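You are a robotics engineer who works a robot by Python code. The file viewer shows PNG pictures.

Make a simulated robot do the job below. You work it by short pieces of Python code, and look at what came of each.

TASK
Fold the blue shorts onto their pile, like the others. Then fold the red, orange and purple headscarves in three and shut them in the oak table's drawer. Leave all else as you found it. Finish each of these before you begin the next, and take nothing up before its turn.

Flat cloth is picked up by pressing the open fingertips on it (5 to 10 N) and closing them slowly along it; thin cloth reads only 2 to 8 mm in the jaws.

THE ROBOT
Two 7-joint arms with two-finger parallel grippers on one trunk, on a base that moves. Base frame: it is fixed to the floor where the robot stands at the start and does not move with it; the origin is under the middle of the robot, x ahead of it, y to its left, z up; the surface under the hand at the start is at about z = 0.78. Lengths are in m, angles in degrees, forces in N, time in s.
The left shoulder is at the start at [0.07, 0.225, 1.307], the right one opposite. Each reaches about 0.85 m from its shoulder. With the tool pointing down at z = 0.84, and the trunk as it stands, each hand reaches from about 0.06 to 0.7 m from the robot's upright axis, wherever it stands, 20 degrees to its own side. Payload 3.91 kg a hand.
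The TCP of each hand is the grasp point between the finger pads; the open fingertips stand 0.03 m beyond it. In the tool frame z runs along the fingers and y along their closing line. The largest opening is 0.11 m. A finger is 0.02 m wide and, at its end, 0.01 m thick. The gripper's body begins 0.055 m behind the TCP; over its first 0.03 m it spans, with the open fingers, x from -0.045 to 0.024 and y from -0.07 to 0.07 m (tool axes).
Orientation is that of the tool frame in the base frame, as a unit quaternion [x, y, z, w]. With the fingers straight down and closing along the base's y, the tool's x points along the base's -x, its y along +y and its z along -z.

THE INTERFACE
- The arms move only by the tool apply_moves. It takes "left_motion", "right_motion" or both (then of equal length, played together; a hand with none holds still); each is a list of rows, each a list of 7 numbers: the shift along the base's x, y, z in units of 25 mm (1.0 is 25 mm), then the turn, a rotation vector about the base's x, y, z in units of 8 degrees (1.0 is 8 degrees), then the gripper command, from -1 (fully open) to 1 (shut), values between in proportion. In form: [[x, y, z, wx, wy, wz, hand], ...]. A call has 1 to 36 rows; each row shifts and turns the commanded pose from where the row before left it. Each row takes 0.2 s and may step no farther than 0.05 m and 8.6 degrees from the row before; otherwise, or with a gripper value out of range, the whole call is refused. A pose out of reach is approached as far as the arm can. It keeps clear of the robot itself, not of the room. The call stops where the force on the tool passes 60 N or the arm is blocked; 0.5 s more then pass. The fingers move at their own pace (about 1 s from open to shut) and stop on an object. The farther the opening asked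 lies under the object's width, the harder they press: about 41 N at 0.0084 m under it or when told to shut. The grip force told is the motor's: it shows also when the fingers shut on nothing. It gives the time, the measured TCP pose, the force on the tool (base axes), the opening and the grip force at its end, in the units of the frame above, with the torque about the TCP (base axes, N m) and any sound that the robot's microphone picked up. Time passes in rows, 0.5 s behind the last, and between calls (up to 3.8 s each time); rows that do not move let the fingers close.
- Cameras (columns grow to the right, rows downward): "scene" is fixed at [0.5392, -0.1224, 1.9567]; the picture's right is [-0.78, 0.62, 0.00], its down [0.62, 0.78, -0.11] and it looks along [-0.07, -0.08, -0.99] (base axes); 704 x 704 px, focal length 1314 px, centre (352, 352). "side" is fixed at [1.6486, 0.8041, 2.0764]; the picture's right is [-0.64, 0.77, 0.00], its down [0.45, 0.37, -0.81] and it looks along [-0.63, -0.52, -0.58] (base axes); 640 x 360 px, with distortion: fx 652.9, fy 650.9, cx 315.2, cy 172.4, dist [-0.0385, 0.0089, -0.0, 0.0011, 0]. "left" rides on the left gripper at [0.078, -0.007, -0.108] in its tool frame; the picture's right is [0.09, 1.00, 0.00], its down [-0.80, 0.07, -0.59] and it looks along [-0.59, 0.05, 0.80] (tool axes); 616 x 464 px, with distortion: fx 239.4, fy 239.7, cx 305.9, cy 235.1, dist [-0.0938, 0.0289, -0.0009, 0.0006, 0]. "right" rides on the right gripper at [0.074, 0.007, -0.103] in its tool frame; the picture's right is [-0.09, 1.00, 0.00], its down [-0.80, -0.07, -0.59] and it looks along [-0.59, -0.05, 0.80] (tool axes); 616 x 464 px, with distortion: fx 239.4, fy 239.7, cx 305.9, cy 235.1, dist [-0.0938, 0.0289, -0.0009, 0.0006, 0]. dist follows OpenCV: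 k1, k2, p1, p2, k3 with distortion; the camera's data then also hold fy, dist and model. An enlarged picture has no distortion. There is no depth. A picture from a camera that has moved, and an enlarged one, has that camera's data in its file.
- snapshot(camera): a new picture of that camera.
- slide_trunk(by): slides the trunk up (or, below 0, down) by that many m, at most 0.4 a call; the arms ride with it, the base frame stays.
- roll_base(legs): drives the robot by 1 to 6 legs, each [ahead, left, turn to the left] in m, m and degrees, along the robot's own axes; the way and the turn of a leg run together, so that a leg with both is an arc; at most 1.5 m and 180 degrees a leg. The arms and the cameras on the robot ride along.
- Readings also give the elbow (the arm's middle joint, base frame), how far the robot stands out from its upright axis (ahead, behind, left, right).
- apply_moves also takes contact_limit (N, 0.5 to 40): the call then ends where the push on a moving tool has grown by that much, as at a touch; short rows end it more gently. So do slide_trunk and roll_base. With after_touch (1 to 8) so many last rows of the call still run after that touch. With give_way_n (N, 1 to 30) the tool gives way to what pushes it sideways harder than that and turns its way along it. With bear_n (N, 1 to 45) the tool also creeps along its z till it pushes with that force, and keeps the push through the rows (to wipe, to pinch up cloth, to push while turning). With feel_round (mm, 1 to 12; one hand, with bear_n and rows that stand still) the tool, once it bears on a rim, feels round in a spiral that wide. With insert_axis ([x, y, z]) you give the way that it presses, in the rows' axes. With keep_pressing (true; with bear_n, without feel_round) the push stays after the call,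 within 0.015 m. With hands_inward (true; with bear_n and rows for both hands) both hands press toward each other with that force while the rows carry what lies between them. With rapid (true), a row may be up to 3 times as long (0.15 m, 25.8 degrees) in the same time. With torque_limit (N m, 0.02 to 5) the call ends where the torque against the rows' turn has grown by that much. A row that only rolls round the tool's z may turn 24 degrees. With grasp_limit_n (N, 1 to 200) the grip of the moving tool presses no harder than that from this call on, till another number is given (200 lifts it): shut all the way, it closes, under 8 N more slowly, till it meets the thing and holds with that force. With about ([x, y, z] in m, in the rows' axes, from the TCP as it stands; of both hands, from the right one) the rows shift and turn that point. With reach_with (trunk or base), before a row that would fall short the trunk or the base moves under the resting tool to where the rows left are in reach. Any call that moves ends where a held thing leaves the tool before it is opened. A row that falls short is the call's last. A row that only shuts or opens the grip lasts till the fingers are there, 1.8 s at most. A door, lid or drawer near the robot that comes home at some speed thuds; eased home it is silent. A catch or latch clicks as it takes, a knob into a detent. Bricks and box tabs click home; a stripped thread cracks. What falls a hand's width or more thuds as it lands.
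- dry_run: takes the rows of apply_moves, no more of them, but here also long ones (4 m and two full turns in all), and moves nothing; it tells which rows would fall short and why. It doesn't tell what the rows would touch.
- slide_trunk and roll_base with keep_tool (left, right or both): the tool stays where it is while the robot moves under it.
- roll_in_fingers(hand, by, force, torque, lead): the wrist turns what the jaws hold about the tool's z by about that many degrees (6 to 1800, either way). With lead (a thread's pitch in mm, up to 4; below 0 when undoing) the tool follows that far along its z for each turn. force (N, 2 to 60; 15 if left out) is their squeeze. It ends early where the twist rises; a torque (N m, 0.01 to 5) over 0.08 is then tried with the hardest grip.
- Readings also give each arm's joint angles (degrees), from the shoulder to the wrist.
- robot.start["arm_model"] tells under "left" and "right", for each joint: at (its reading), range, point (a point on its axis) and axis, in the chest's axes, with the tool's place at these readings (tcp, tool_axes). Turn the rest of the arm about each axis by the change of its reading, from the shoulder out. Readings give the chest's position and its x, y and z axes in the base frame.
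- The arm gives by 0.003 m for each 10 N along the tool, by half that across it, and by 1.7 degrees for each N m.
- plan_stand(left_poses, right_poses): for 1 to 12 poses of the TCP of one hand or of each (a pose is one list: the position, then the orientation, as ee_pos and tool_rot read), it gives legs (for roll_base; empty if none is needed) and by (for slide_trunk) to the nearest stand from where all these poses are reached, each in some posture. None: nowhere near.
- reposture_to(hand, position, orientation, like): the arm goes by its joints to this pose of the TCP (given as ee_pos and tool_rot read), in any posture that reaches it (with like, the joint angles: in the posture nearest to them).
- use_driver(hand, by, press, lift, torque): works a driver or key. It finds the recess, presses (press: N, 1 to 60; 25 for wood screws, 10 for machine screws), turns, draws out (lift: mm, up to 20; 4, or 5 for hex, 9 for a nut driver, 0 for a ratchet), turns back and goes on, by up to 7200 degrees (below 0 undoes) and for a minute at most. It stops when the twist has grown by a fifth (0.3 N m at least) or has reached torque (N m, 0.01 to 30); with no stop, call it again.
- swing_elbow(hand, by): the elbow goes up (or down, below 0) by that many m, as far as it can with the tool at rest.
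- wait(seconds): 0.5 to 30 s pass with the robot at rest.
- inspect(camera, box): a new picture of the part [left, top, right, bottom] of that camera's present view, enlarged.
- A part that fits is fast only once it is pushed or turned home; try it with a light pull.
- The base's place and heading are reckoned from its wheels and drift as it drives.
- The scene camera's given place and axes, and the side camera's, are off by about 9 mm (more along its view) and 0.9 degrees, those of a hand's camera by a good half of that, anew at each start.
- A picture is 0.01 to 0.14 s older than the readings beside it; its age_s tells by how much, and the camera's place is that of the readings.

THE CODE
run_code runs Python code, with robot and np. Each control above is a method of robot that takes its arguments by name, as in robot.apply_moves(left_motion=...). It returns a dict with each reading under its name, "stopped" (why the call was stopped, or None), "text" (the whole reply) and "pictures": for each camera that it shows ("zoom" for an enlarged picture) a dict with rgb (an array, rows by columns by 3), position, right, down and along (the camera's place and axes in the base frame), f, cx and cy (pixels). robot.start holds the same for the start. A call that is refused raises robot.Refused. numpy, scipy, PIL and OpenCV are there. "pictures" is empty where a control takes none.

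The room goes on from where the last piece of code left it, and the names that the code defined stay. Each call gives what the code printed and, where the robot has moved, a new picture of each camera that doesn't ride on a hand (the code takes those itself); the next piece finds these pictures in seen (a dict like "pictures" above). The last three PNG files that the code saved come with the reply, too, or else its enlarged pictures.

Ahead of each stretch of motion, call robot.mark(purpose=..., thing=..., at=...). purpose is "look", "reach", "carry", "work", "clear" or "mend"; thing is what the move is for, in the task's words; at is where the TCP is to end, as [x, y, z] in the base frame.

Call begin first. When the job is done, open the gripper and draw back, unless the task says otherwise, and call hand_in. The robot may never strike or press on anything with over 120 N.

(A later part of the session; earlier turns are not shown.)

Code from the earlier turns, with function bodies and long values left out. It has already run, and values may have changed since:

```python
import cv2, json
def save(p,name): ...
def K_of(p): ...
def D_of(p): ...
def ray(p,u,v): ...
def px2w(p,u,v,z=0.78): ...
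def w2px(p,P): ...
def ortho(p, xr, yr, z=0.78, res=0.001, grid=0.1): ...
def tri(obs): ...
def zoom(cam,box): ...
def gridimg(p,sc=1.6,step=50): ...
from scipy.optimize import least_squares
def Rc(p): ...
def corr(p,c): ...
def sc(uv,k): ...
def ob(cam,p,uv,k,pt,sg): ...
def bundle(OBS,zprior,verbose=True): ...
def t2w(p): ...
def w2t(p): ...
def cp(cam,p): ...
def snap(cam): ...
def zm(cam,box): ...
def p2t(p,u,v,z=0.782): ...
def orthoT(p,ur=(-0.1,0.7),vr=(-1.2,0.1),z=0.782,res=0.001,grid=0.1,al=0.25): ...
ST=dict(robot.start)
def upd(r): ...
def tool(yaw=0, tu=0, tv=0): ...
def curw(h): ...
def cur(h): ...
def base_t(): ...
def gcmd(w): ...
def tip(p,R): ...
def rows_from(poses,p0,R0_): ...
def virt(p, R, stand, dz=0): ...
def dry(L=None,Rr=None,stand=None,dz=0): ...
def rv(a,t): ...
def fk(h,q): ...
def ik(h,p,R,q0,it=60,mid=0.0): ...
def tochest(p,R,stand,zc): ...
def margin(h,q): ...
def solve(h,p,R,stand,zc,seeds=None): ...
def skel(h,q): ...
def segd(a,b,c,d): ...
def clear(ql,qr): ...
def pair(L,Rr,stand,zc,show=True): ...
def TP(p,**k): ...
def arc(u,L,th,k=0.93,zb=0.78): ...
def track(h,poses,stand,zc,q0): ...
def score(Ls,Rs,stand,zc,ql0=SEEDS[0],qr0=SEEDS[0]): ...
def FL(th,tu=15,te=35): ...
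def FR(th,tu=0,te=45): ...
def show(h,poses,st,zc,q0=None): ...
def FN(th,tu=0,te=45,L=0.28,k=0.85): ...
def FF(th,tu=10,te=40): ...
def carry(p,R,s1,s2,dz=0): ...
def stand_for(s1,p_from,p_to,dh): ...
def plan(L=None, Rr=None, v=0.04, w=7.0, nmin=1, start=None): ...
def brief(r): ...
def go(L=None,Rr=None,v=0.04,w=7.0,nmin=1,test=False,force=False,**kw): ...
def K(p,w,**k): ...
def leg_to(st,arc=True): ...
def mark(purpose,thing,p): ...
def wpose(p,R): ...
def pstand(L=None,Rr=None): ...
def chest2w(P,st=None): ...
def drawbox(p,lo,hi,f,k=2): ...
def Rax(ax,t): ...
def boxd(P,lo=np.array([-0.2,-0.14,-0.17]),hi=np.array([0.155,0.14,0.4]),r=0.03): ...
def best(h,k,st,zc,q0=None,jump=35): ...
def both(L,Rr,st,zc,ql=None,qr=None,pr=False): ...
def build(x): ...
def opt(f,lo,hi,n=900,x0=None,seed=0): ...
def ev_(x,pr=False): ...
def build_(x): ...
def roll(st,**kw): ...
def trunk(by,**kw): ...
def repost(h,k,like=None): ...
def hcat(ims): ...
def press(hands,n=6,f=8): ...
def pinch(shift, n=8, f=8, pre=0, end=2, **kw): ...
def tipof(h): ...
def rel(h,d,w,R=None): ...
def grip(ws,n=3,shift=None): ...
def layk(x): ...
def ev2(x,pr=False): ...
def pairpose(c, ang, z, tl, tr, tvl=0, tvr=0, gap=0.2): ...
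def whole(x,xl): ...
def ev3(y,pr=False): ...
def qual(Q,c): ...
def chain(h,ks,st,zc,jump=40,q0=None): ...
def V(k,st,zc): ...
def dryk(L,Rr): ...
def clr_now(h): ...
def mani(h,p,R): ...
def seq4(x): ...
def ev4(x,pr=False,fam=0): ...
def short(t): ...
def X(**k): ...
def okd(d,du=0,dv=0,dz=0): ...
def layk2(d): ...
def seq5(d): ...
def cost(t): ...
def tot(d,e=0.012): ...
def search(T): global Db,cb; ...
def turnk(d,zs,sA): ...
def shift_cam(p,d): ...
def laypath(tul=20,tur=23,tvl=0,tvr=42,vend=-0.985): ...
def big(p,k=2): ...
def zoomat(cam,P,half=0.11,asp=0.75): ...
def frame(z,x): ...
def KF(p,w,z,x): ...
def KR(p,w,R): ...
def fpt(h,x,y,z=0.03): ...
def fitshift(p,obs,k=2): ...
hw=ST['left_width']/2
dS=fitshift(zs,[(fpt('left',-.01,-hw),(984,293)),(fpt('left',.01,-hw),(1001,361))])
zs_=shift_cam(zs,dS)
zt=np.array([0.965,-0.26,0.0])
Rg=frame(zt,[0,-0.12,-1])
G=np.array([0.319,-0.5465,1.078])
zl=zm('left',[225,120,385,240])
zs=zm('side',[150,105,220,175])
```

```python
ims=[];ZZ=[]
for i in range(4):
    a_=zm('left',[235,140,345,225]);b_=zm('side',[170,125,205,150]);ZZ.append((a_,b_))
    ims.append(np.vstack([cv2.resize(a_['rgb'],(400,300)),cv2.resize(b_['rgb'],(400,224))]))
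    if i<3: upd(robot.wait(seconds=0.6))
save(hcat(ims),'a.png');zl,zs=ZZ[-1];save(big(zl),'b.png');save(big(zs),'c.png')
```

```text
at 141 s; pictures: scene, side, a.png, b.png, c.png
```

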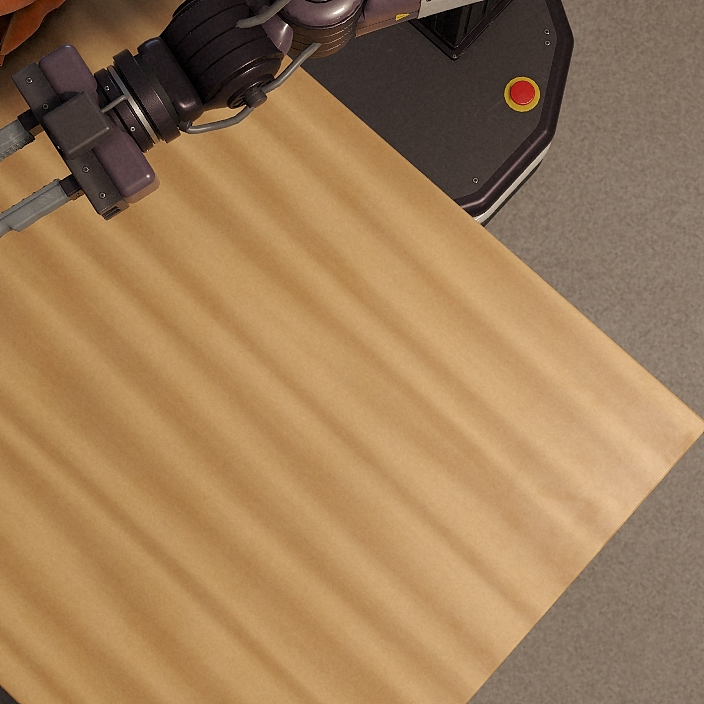

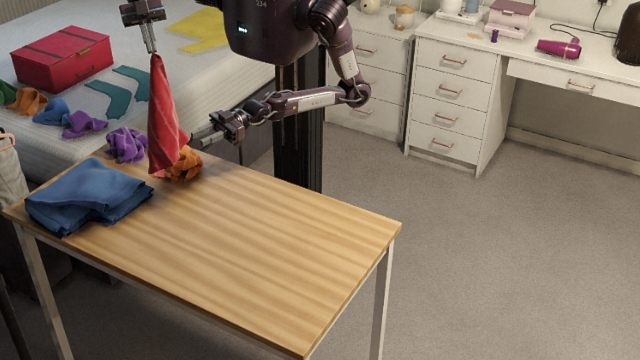

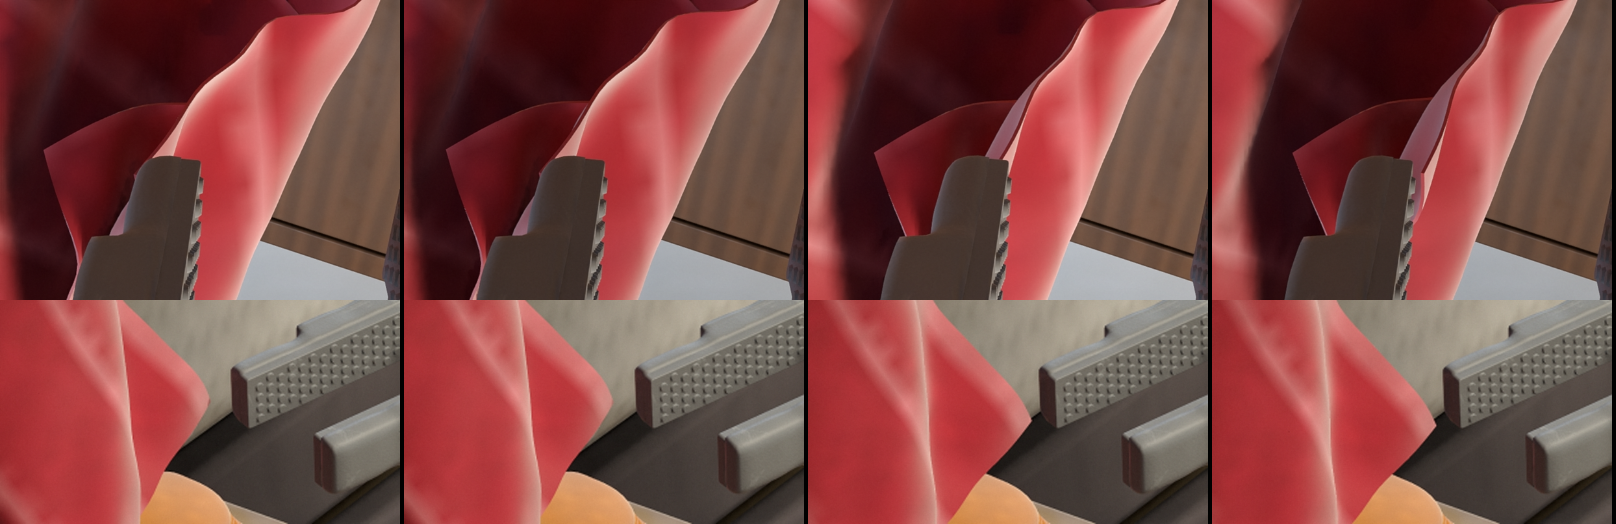

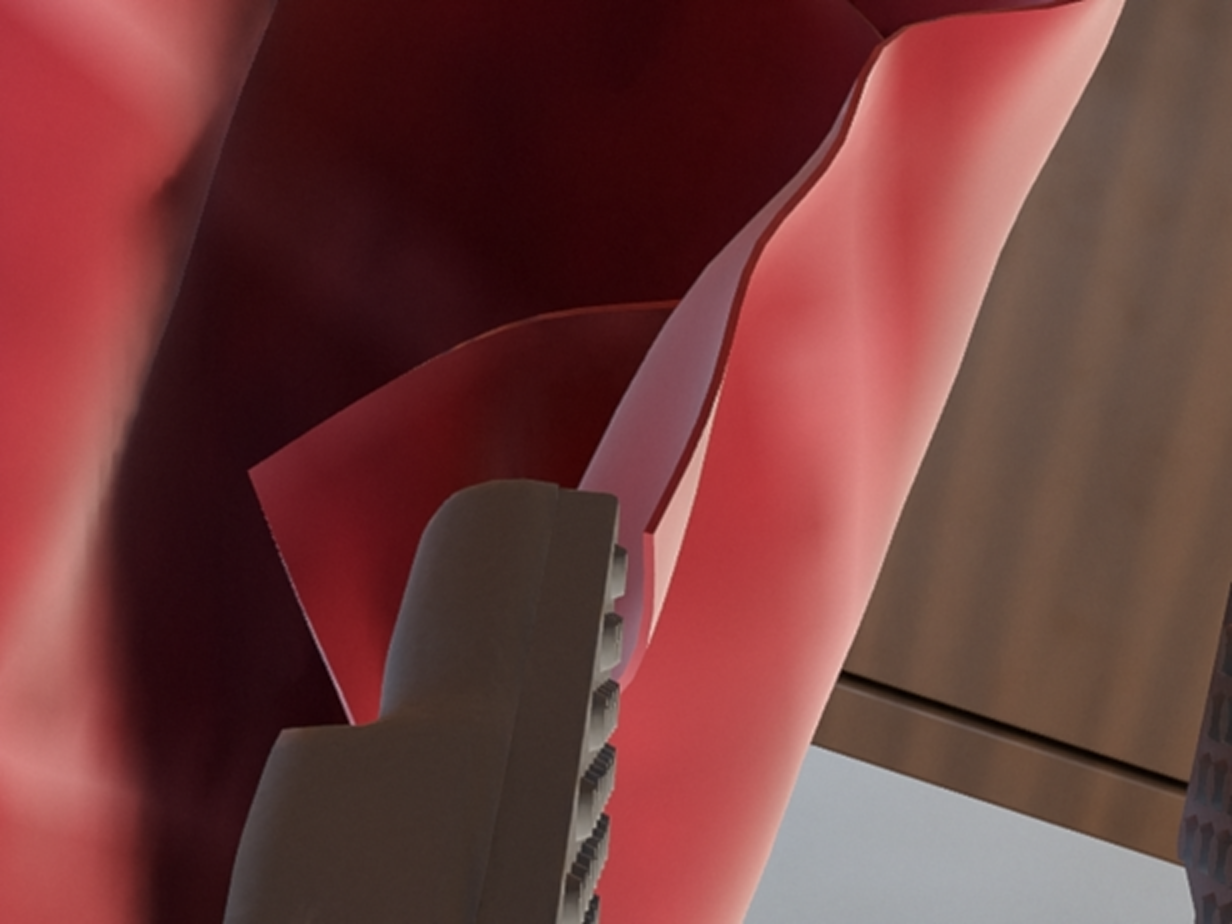

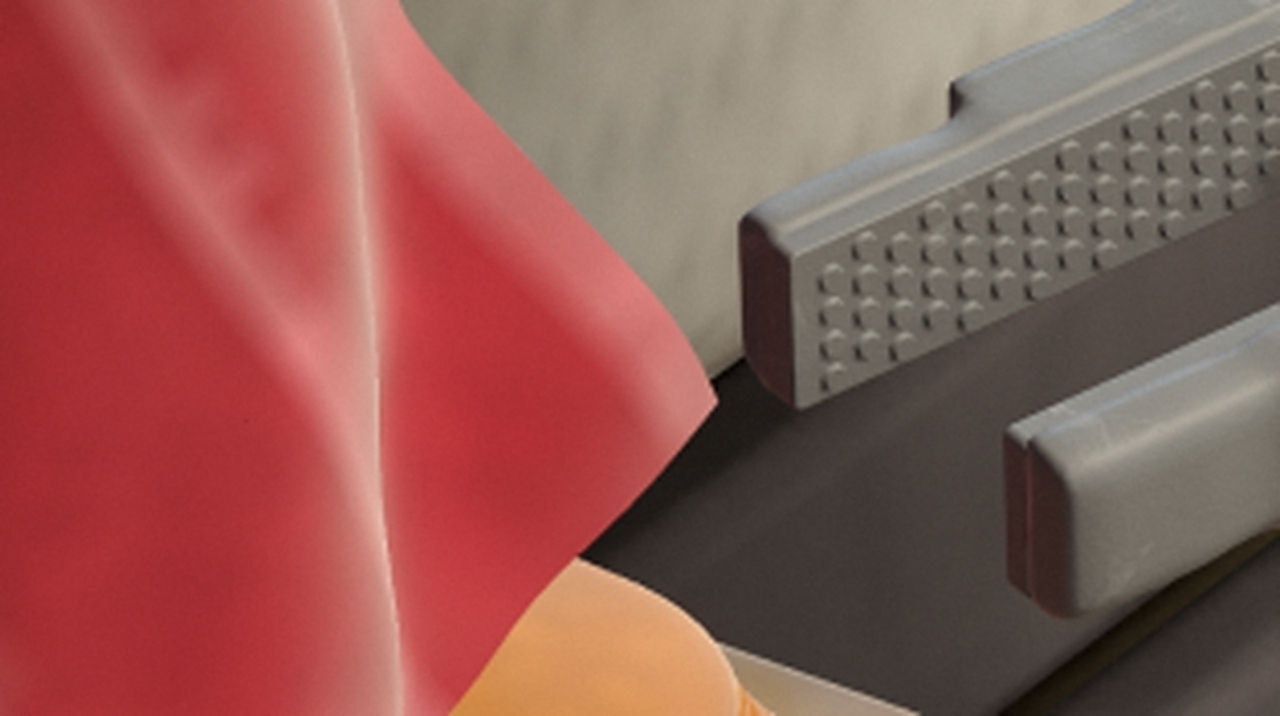

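```python
upd(robot.wait(seconds=8))
ims=[];ZZ=[]
for i in range(5):
    a_=zm('left',[235,140,345,225]);b_=zm('side',[170,125,205,150]);ZZ.append((a_,b_))
    ims.append(np.vstack([cv2.resize(a_['rgb'],(320,240)),cv2.resize(b_['rgb'],(320,180))]))
    if i<4: upd(robot.wait(seconds=0.6))
save(hcat(ims),'a.png');zl,zs=ZZ[-1];save(big(zl,1.5),'b.png')
```

```text
at 151 s; pictures: scene, side, a.png, b.png
```

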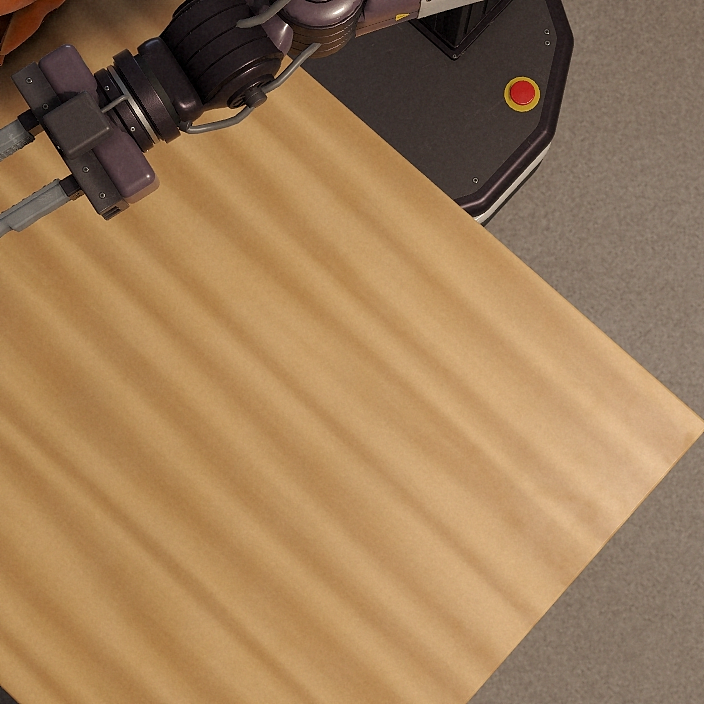

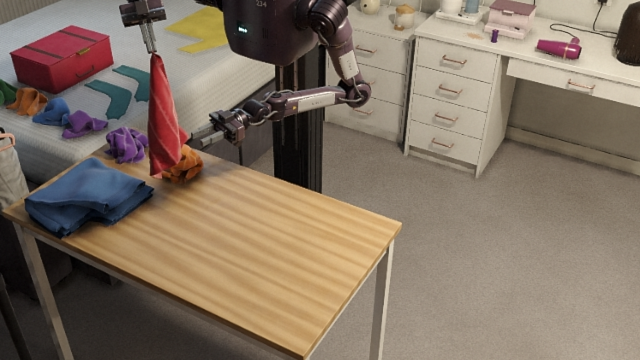

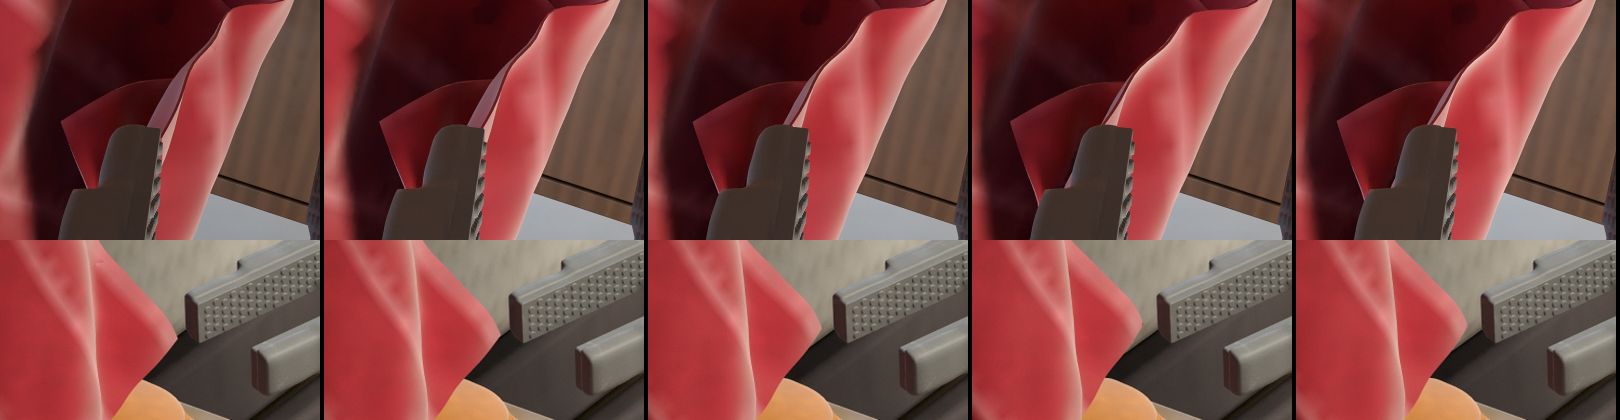

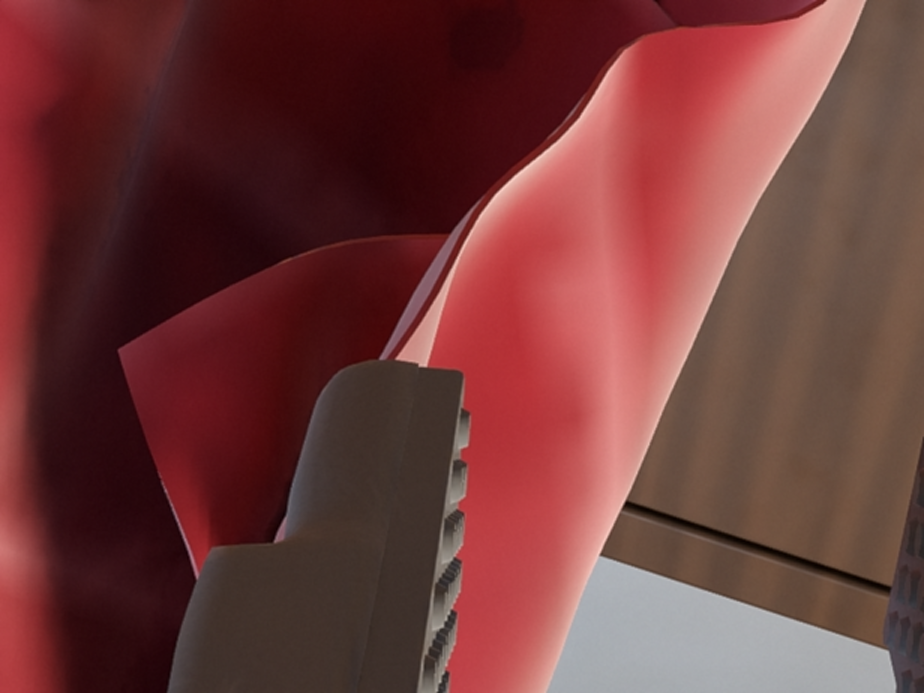

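```python
t0_=tipof('left');Rg2=frame(zt,[0,-0.2,-1])
G2=t0_-0.013*Rg[:,1]+0.033*zt+[0,0,0.001]
go([KR(t0_-0.013*Rg[:,1],0.034,Rg2),KR(G2,0.034,Rg2)],v=0.008)
a_=zm('left',[235,140,365,235])
grip({'left':0.0},n=4,shift={'left':-0.008*Rg2[:,1]})
save(hcat([a_['rgb'],zm('left',[235,140,365,235])['rgb']]),'a.png');save(big(zm('side',[150,105,220,175]),1.5),'b.png')
```

```text
t 153.0 stopped: None
  left tip [ 0.3195 -0.5479  1.0788] z [ 0.97 -0.26  0.  ] y [ 0.25  0.95 -0.19] F [-2.6, -2.9, 3.3] w 0.0335 gf 0.0 q [-16.2, 7.0, -31.4, 115.9, 17.3, -7.0, 5.7]
  right tip [ 0.3501 -0.59    1.3566] z [ 0.38  0.52 -0.77] y [-0.73  0.68  0.09] F [-0.2, 2.5, -1.2] w 0.0016 gf 41.4 q [117.5, 35.2, -81.3, 92.1, -72.3, 17.4, 113.4]
  base [-0.215 -0.572 -0.075] chest z 1.3399
   left joints allow a turn about the tool's z of : [200.0, -70.0]
t 154.1 stopped: None
  left tip [ 0.3173 -0.5552  1.0809] z [ 0.97 -0.26  0.  ] y [ 0.25  0.95 -0.19] F [-0.6, -1.7, 3.1] w 0.0018 gf 40.9 q [-16.2, 6.1, -32.4, 115.9, 18.0, -7.2, 4.4]
  right tip [ 0.3498 -0.5902  1.3568] z [ 0.38  0.52 -0.77] y [-0.73  0.68  0.09] F [-0.2, 2.5, -1.2] w 0.0016 gf 41.2 q [117.5, 35.2, -81.3, 92.0, -72.3, 17.4, 113.4]
  base [-0.215 -0.572 -0.075] chest z 1.3399
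   left joints allow a turn about the tool's z of : [200.0, -70.0]
at 154 s; pictures: scene, side, a.png, b.png
```

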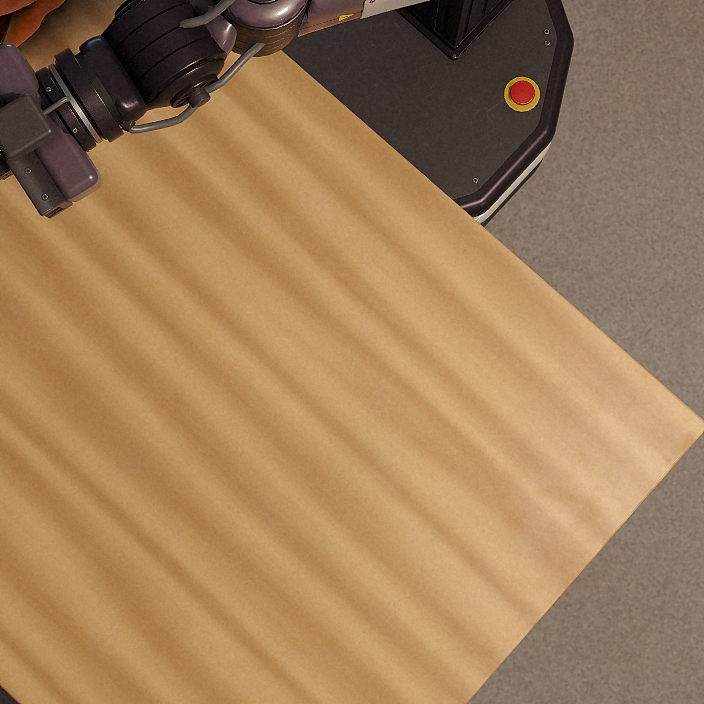

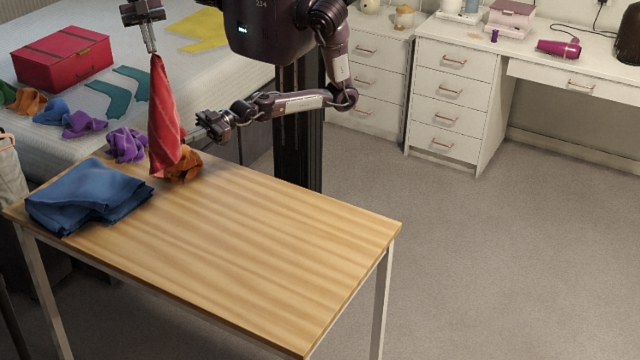

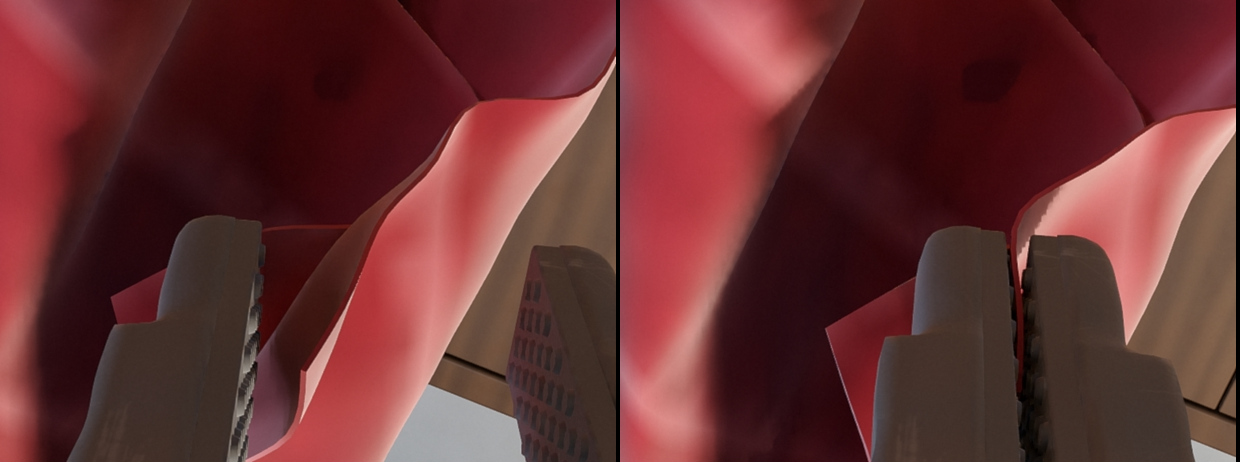

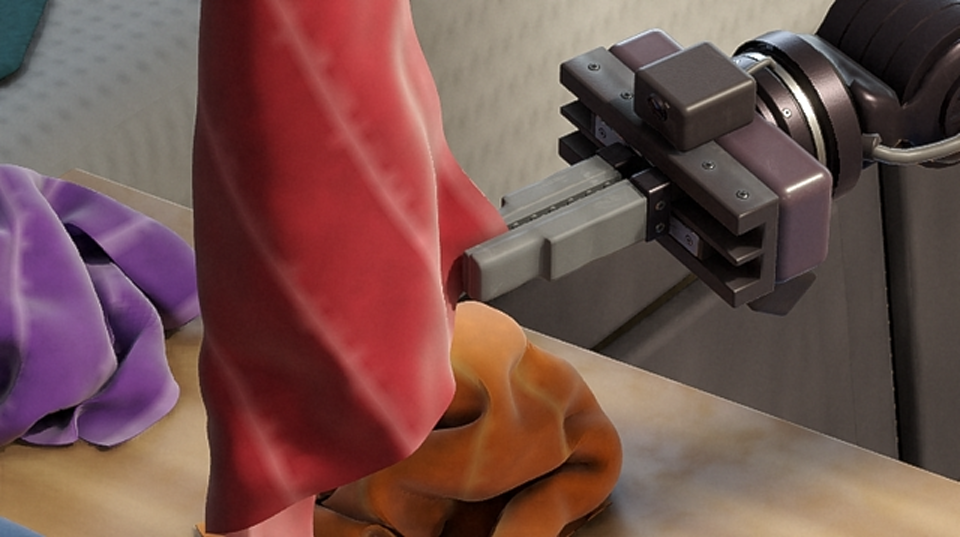

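```python
L=[KF([0.35,-0.495,1.09],0,[0.85,-0.42,-0.3],[-0.2,0.3,-1]),KF([0.42,-0.45,1.13],0,[0.7,-0.42,-0.58],[-0.1,0.75,-0.6]),K([0.48,-0.435,1.17],0,yaw=-90,tu=38,tv=-20)]
Rr=[K([0.385,-0.625,1.315],0,yaw=90,tu=27,tv=30),K([0.435,-0.68,1.25],0,yaw=135,tu=31,tv=28),K([0.48,-0.708,1.17],0,yaw=180,tu=35,tv=25)]
for a_,b_ in zip(L,Rr): print(np.linalg.norm(a_[0]+.03*a_[1][:,2]-b_[0]-.03*b_[1][:,2]))
mark('work','red headscarf',L[-1][0])
go(L,Rr,v=0.03,w=7)
zs=zm('side',[60,60,260,240]);save(big(zs),'a.png');save(hcat([snap('left')['rgb'],snap('right')['rgb']]),'b.png')
```

```text
0.26220221204253774
0.25985572920372574
0.273
t 159.8 stopped: None
  left tip [ 0.4804 -0.4349  1.17  ] z [ 0.6  -0.31 -0.73] y [0.79 0.11 0.6 ] F [0.2, -2.2, 1.3] w 0.0018 gf 40.6 q [62.8, 31.8, -35.3, 82.5, -76.7, -33.9, 21.8]
  right tip [ 0.48   -0.7074  1.1699] z [ 0.55  0.4  -0.73] y [ 0.13 -0.91 -0.4 ] F [-0.2, 1.5, -0.2] w 0.0016 gf 40.4 q [114.5, 41.6, -118.2, 87.8, -35.9, 8.4, -36.3]
  base [-0.215 -0.572 -0.075] chest z 1.3395
   left joints allow a turn about the tool's z of : [210.0, -160.0]
   right joints allow a turn about the tool's z of : [230.0, -150.0]
at 162 s; pictures: scene, side, a.png, b.png
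```

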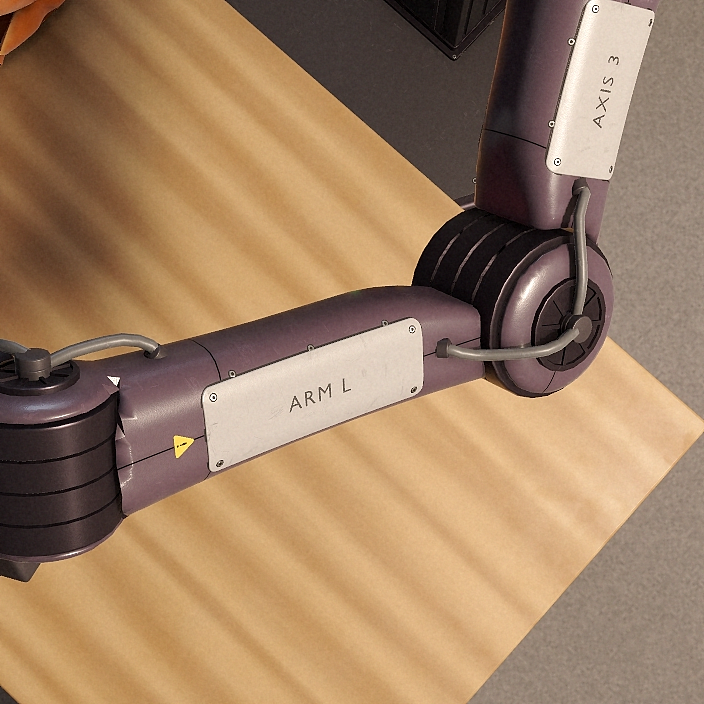

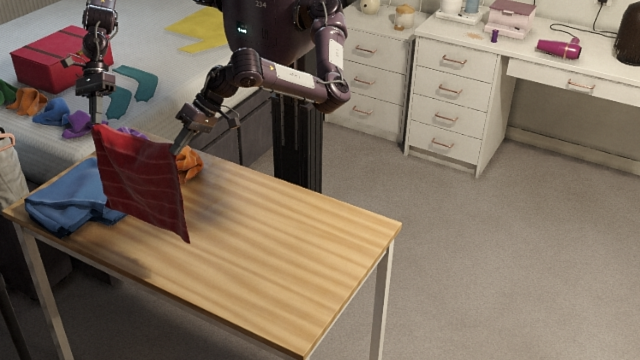

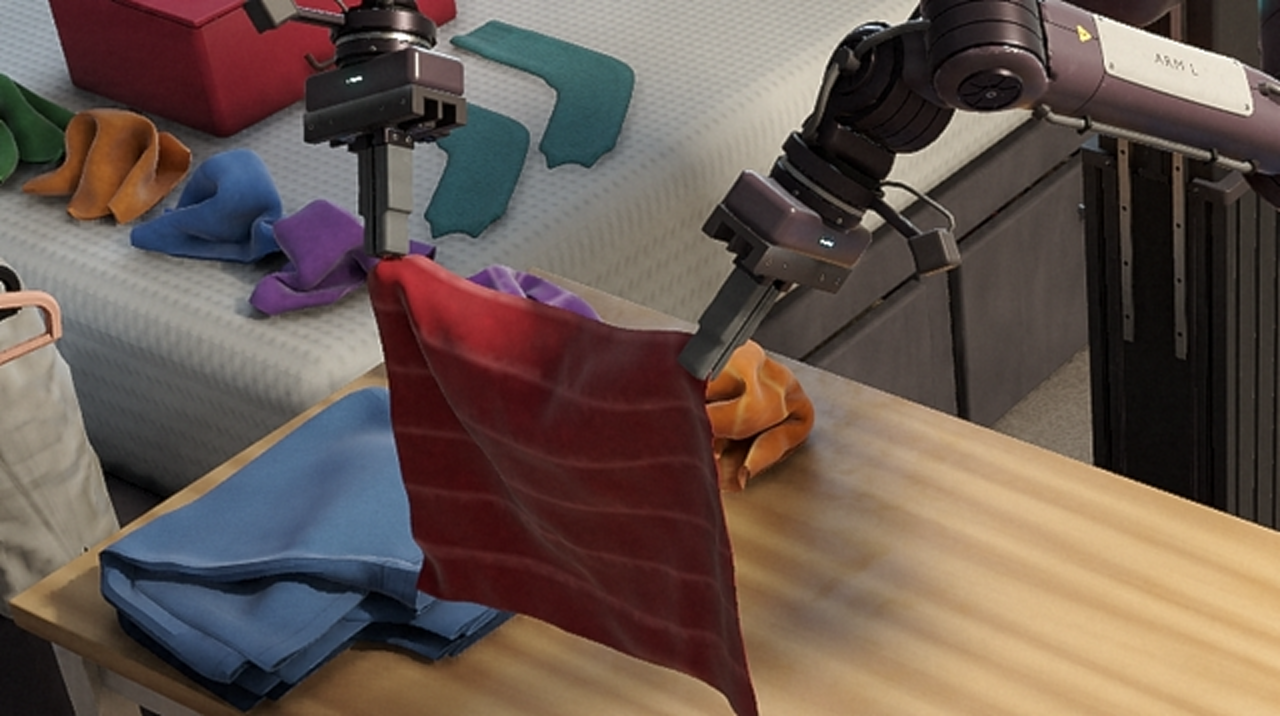

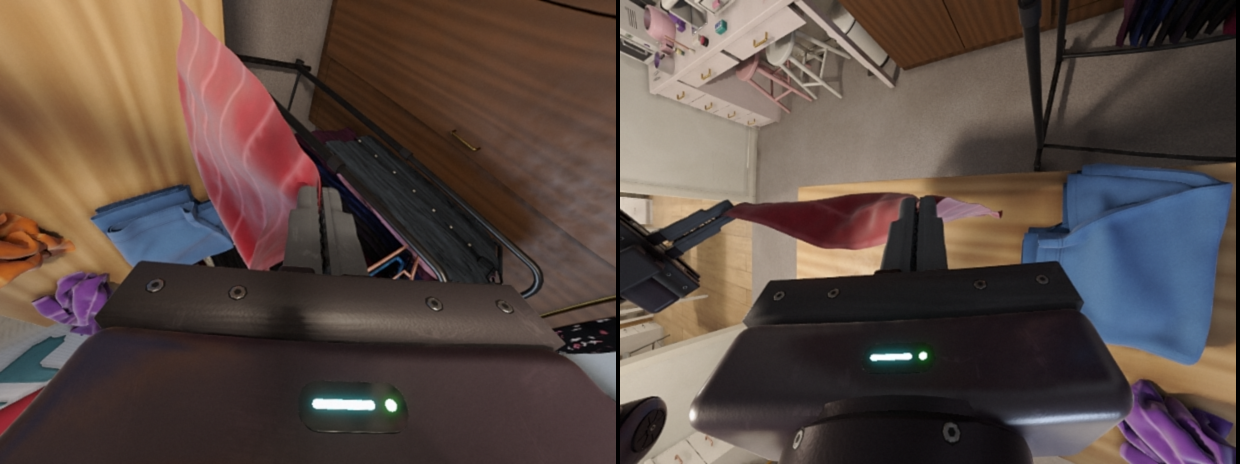

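```python
pr_=snap('right');pl=snap('left');zs=zm('side',[60,90,260,260]);zs_=shift_cam(zs,dS)
save(big(zs),'a.png')
mark('work','red headscarf',[0.48,-0.225,1.19])
roll((-0.20,-0.36,0))
zs2=zm('side',[130,100,330,300]);save(big(zs2),'b.png');pl2=snap('left');pr2=snap('right');save(hcat([pl2['rgb'],pr2['rgb']]),'c.png')
```

```text
t 163.8 stopped: None
  left tip [ 0.4951 -0.2202  1.1692] z [ 0.6  -0.31 -0.73] y [0.79 0.11 0.6 ] F [-0.3, -1.9, 3.3] w 0.0018 gf 40.9 q [62.7, 31.9, -35.2, 82.5, -76.7, -33.8, 21.7]
  right tip [ 0.4969 -0.4927  1.1704] z [ 0.55  0.4  -0.73] y [ 0.13 -0.91 -0.39] F [0.8, 0.8, 0.0] w 0.0016 gf 41.4 q [114.5, 41.2, -118.1, 87.5, -36.3, 8.4, -36.2]
  base [-0.199 -0.362  0.125] chest z 1.3395
at 166 s; pictures: scene, side, a.png, b.png, c.png
```

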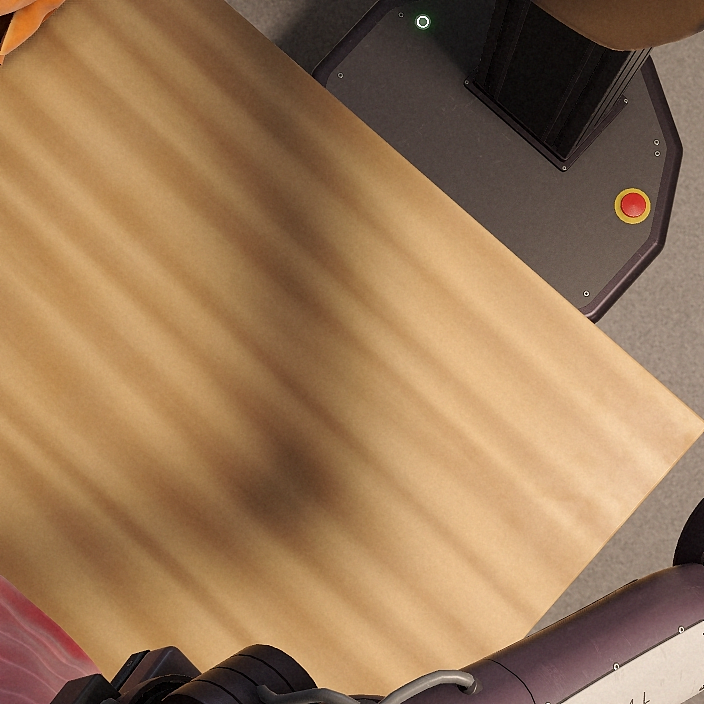

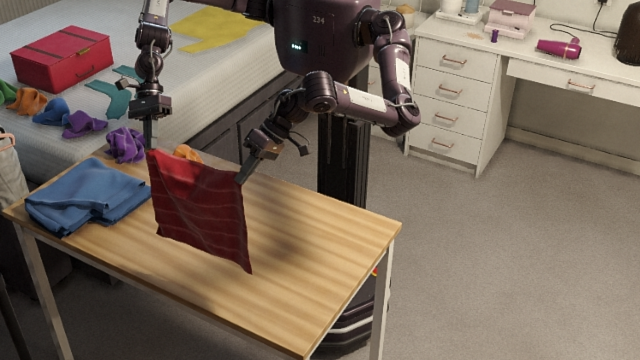

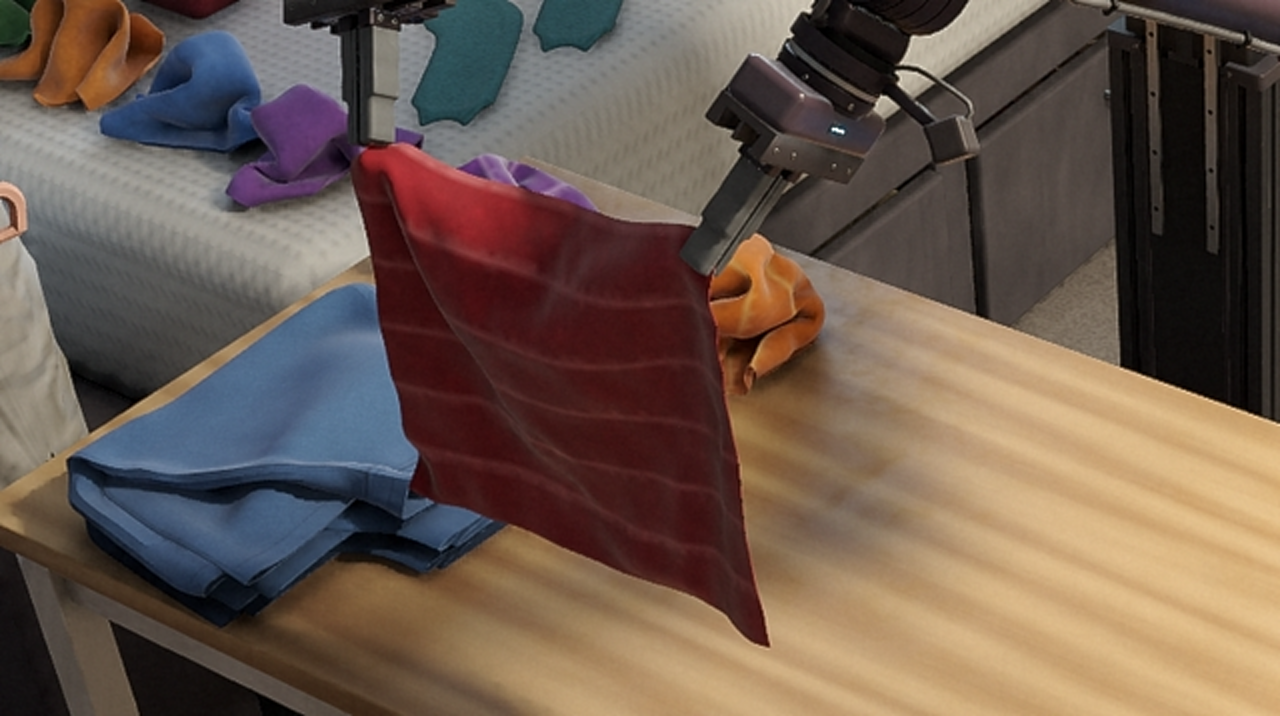

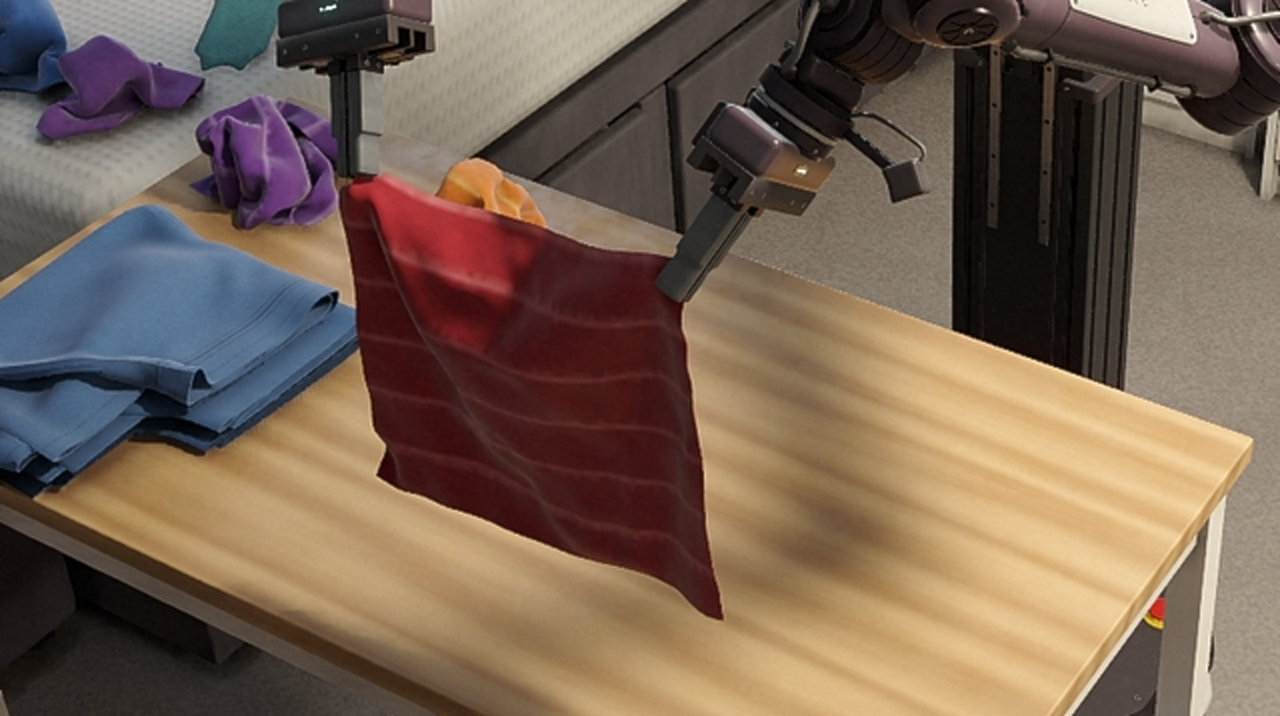

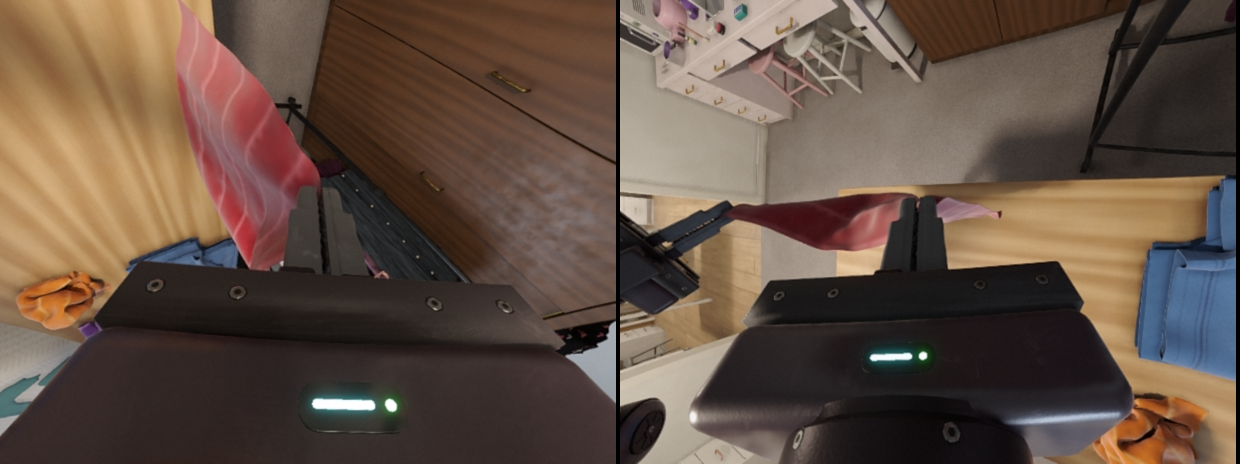

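```python
zs_=shift_cam(zs2,dS)
for nme,o in [('right low',[(zs_,*sc((377,476),2)),(pr2,381,215)]),('left low',[(zs_,*sc((722,619),2)),(pl2,180,-3)])]:
    Xp,e=tri(o);print(nme,w2t(Xp).round(3),e)
VL,VR_=-0.218,-0.497
def HL(u,z,tu,tv=-15,v=None): return K([u,VL if v is None else v,z],0,yaw=-90,tu=tu,tv=tv)
def HR(u,z,tu,tv=15,v=None): return K([u,VR_ if v is None else v,z],0,yaw=180,tu=tu,tv=tv)
SW=tuple(base_t())
path=[(0.49,1.075,38),(0.44,1.0,38),(0.36,0.92,36),(0.28,0.85,30),(0.225,0.81,20),(0.25,0.85,10),(0.32,0.875,0),(0.385,0.845,-15),(0.41,0.80,-25)]
for zc_ in (1.25,1.2,1.15):
    print(zc_,short(dryk([V(HL(*p),SW,zc_) for p in path],[V(HR(*p),SW,zc_) for p in path])))
```

```text
right low [ 0.512 -0.509  0.899] [array([ 2.6, -0.7]), array([ 1.6, -1.7])]
left low [ 0.51  -0.19   0.898] [array([2.2, 0.7]), array([2.1, 4.3])]
1.25 left row 9 (row 9: joint 3 at its end (1 is at the shoulder); short by 0.04 m and 7.0 degrees; the l | right row 9 (row 9: joint 3 at its end (1 is at the shoulder); short by 0.039 m and 7.0 degrees; the 
1.2 left row 9 (row 9: joint 3 at its end (1 is at the shoulder); short by 0.035 m and 6.0 degrees; the  | right row 9 (row 9: joint 3 at its end (1 is at the shoulder); short by 0.034 m and 6.0 degrees; the 
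1.15 left row 9 (row 9: joint 3 at its end (1 is at the shoulder); short by 0.034 m and 6.0 degrees; anot | right row 9 (row 9: joint 3 at its end (1 is at the shoulder); short by 0.032 m and 6.0 degrees; anot
at 166 s; pictures: scene, side
```

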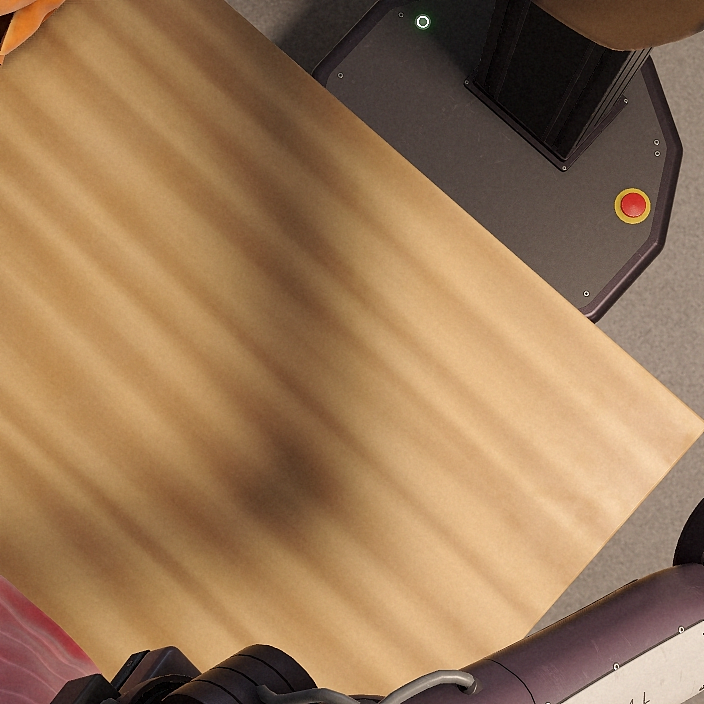

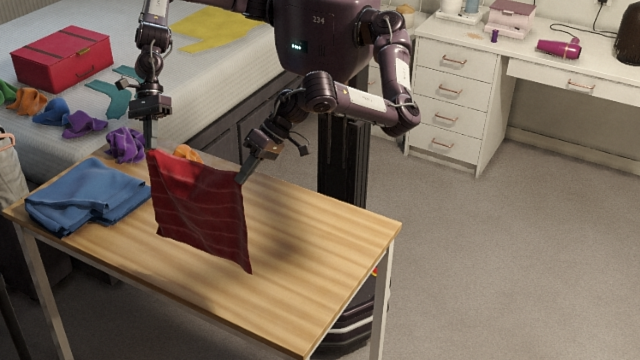

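```python
mark('work','red headscarf',[0.25,-0.21,0.90])
trunk(-0.108)
path=[(0.47,1.025,38),(0.41,0.975,36),(0.335,0.92,30),(0.255,0.875,20)]
go([HL(*p) for p in path],[HR(*p) for p in path],v=0.025)
ps=snap('scene');pl=snap('left');pr_=snap('right');zs=zm('side',[150,150,350,320])
save(big(zs),'a.png');save(hcat([pl['rgb'],pr_['rgb']]),'b.png')
save(hcat([orthoT(p,(0.1,0.6),(-0.58,-0.14),z=0.781,res=0.0011,grid=0.05) for p in (shift_cam(zs,dS),pl,pr_)]),'c.png')
```

```text
t 167.5 stopped: None
  left tip [ 0.4945 -0.222   1.0626] z [ 0.61 -0.31 -0.73] y [0.79 0.11 0.6 ] F [0.0, -1.8, 4.0] w 0.0018 gf 40.7 q [62.9, 31.8, -35.1, 82.3, -76.8, -33.8, 21.7]
  right tip [ 0.4958 -0.4943  1.0631] z [ 0.55  0.4  -0.73] y [ 0.13 -0.91 -0.4 ] F [-0.2, 0.2, -1.1] w 0.0016 gf 40.6 q [114.7, 41.2, -118.2, 87.5, -36.3, 8.5, -36.1]
  base [-0.199 -0.362  0.125] chest z 1.2307
t 172.0 stopped: None
  left tip [ 0.2546 -0.218   0.8746] z [ 0.34 -0.25 -0.91] y [0.94 0.05 0.34] F [3.2, -0.8, 3.9] w 0.0018 gf 41.0 q [40.9, 54.9, -51.1, 120.4, -72.9, -31.1, 45.5]
  right tip [ 0.2564 -0.4974  0.8743] z [ 0.33  0.25 -0.91] y [ 0.05 -0.97 -0.25] F [1.6, -0.3, -0.3] w 0.0016 gf 41.2 q [104.6, 52.3, -126.5, 123.1, -41.7, -17.3, -27.8]
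  base [-0.199 -0.362  0.125] chest z 1.2313
   left joints allow a turn about the tool's z of : [220.0, -130.0]
   right joints allow a turn about the tool's z of : [210.0, -150.0]
at 172 s; pictures: scene, side, a.png, b.png, c.png
```

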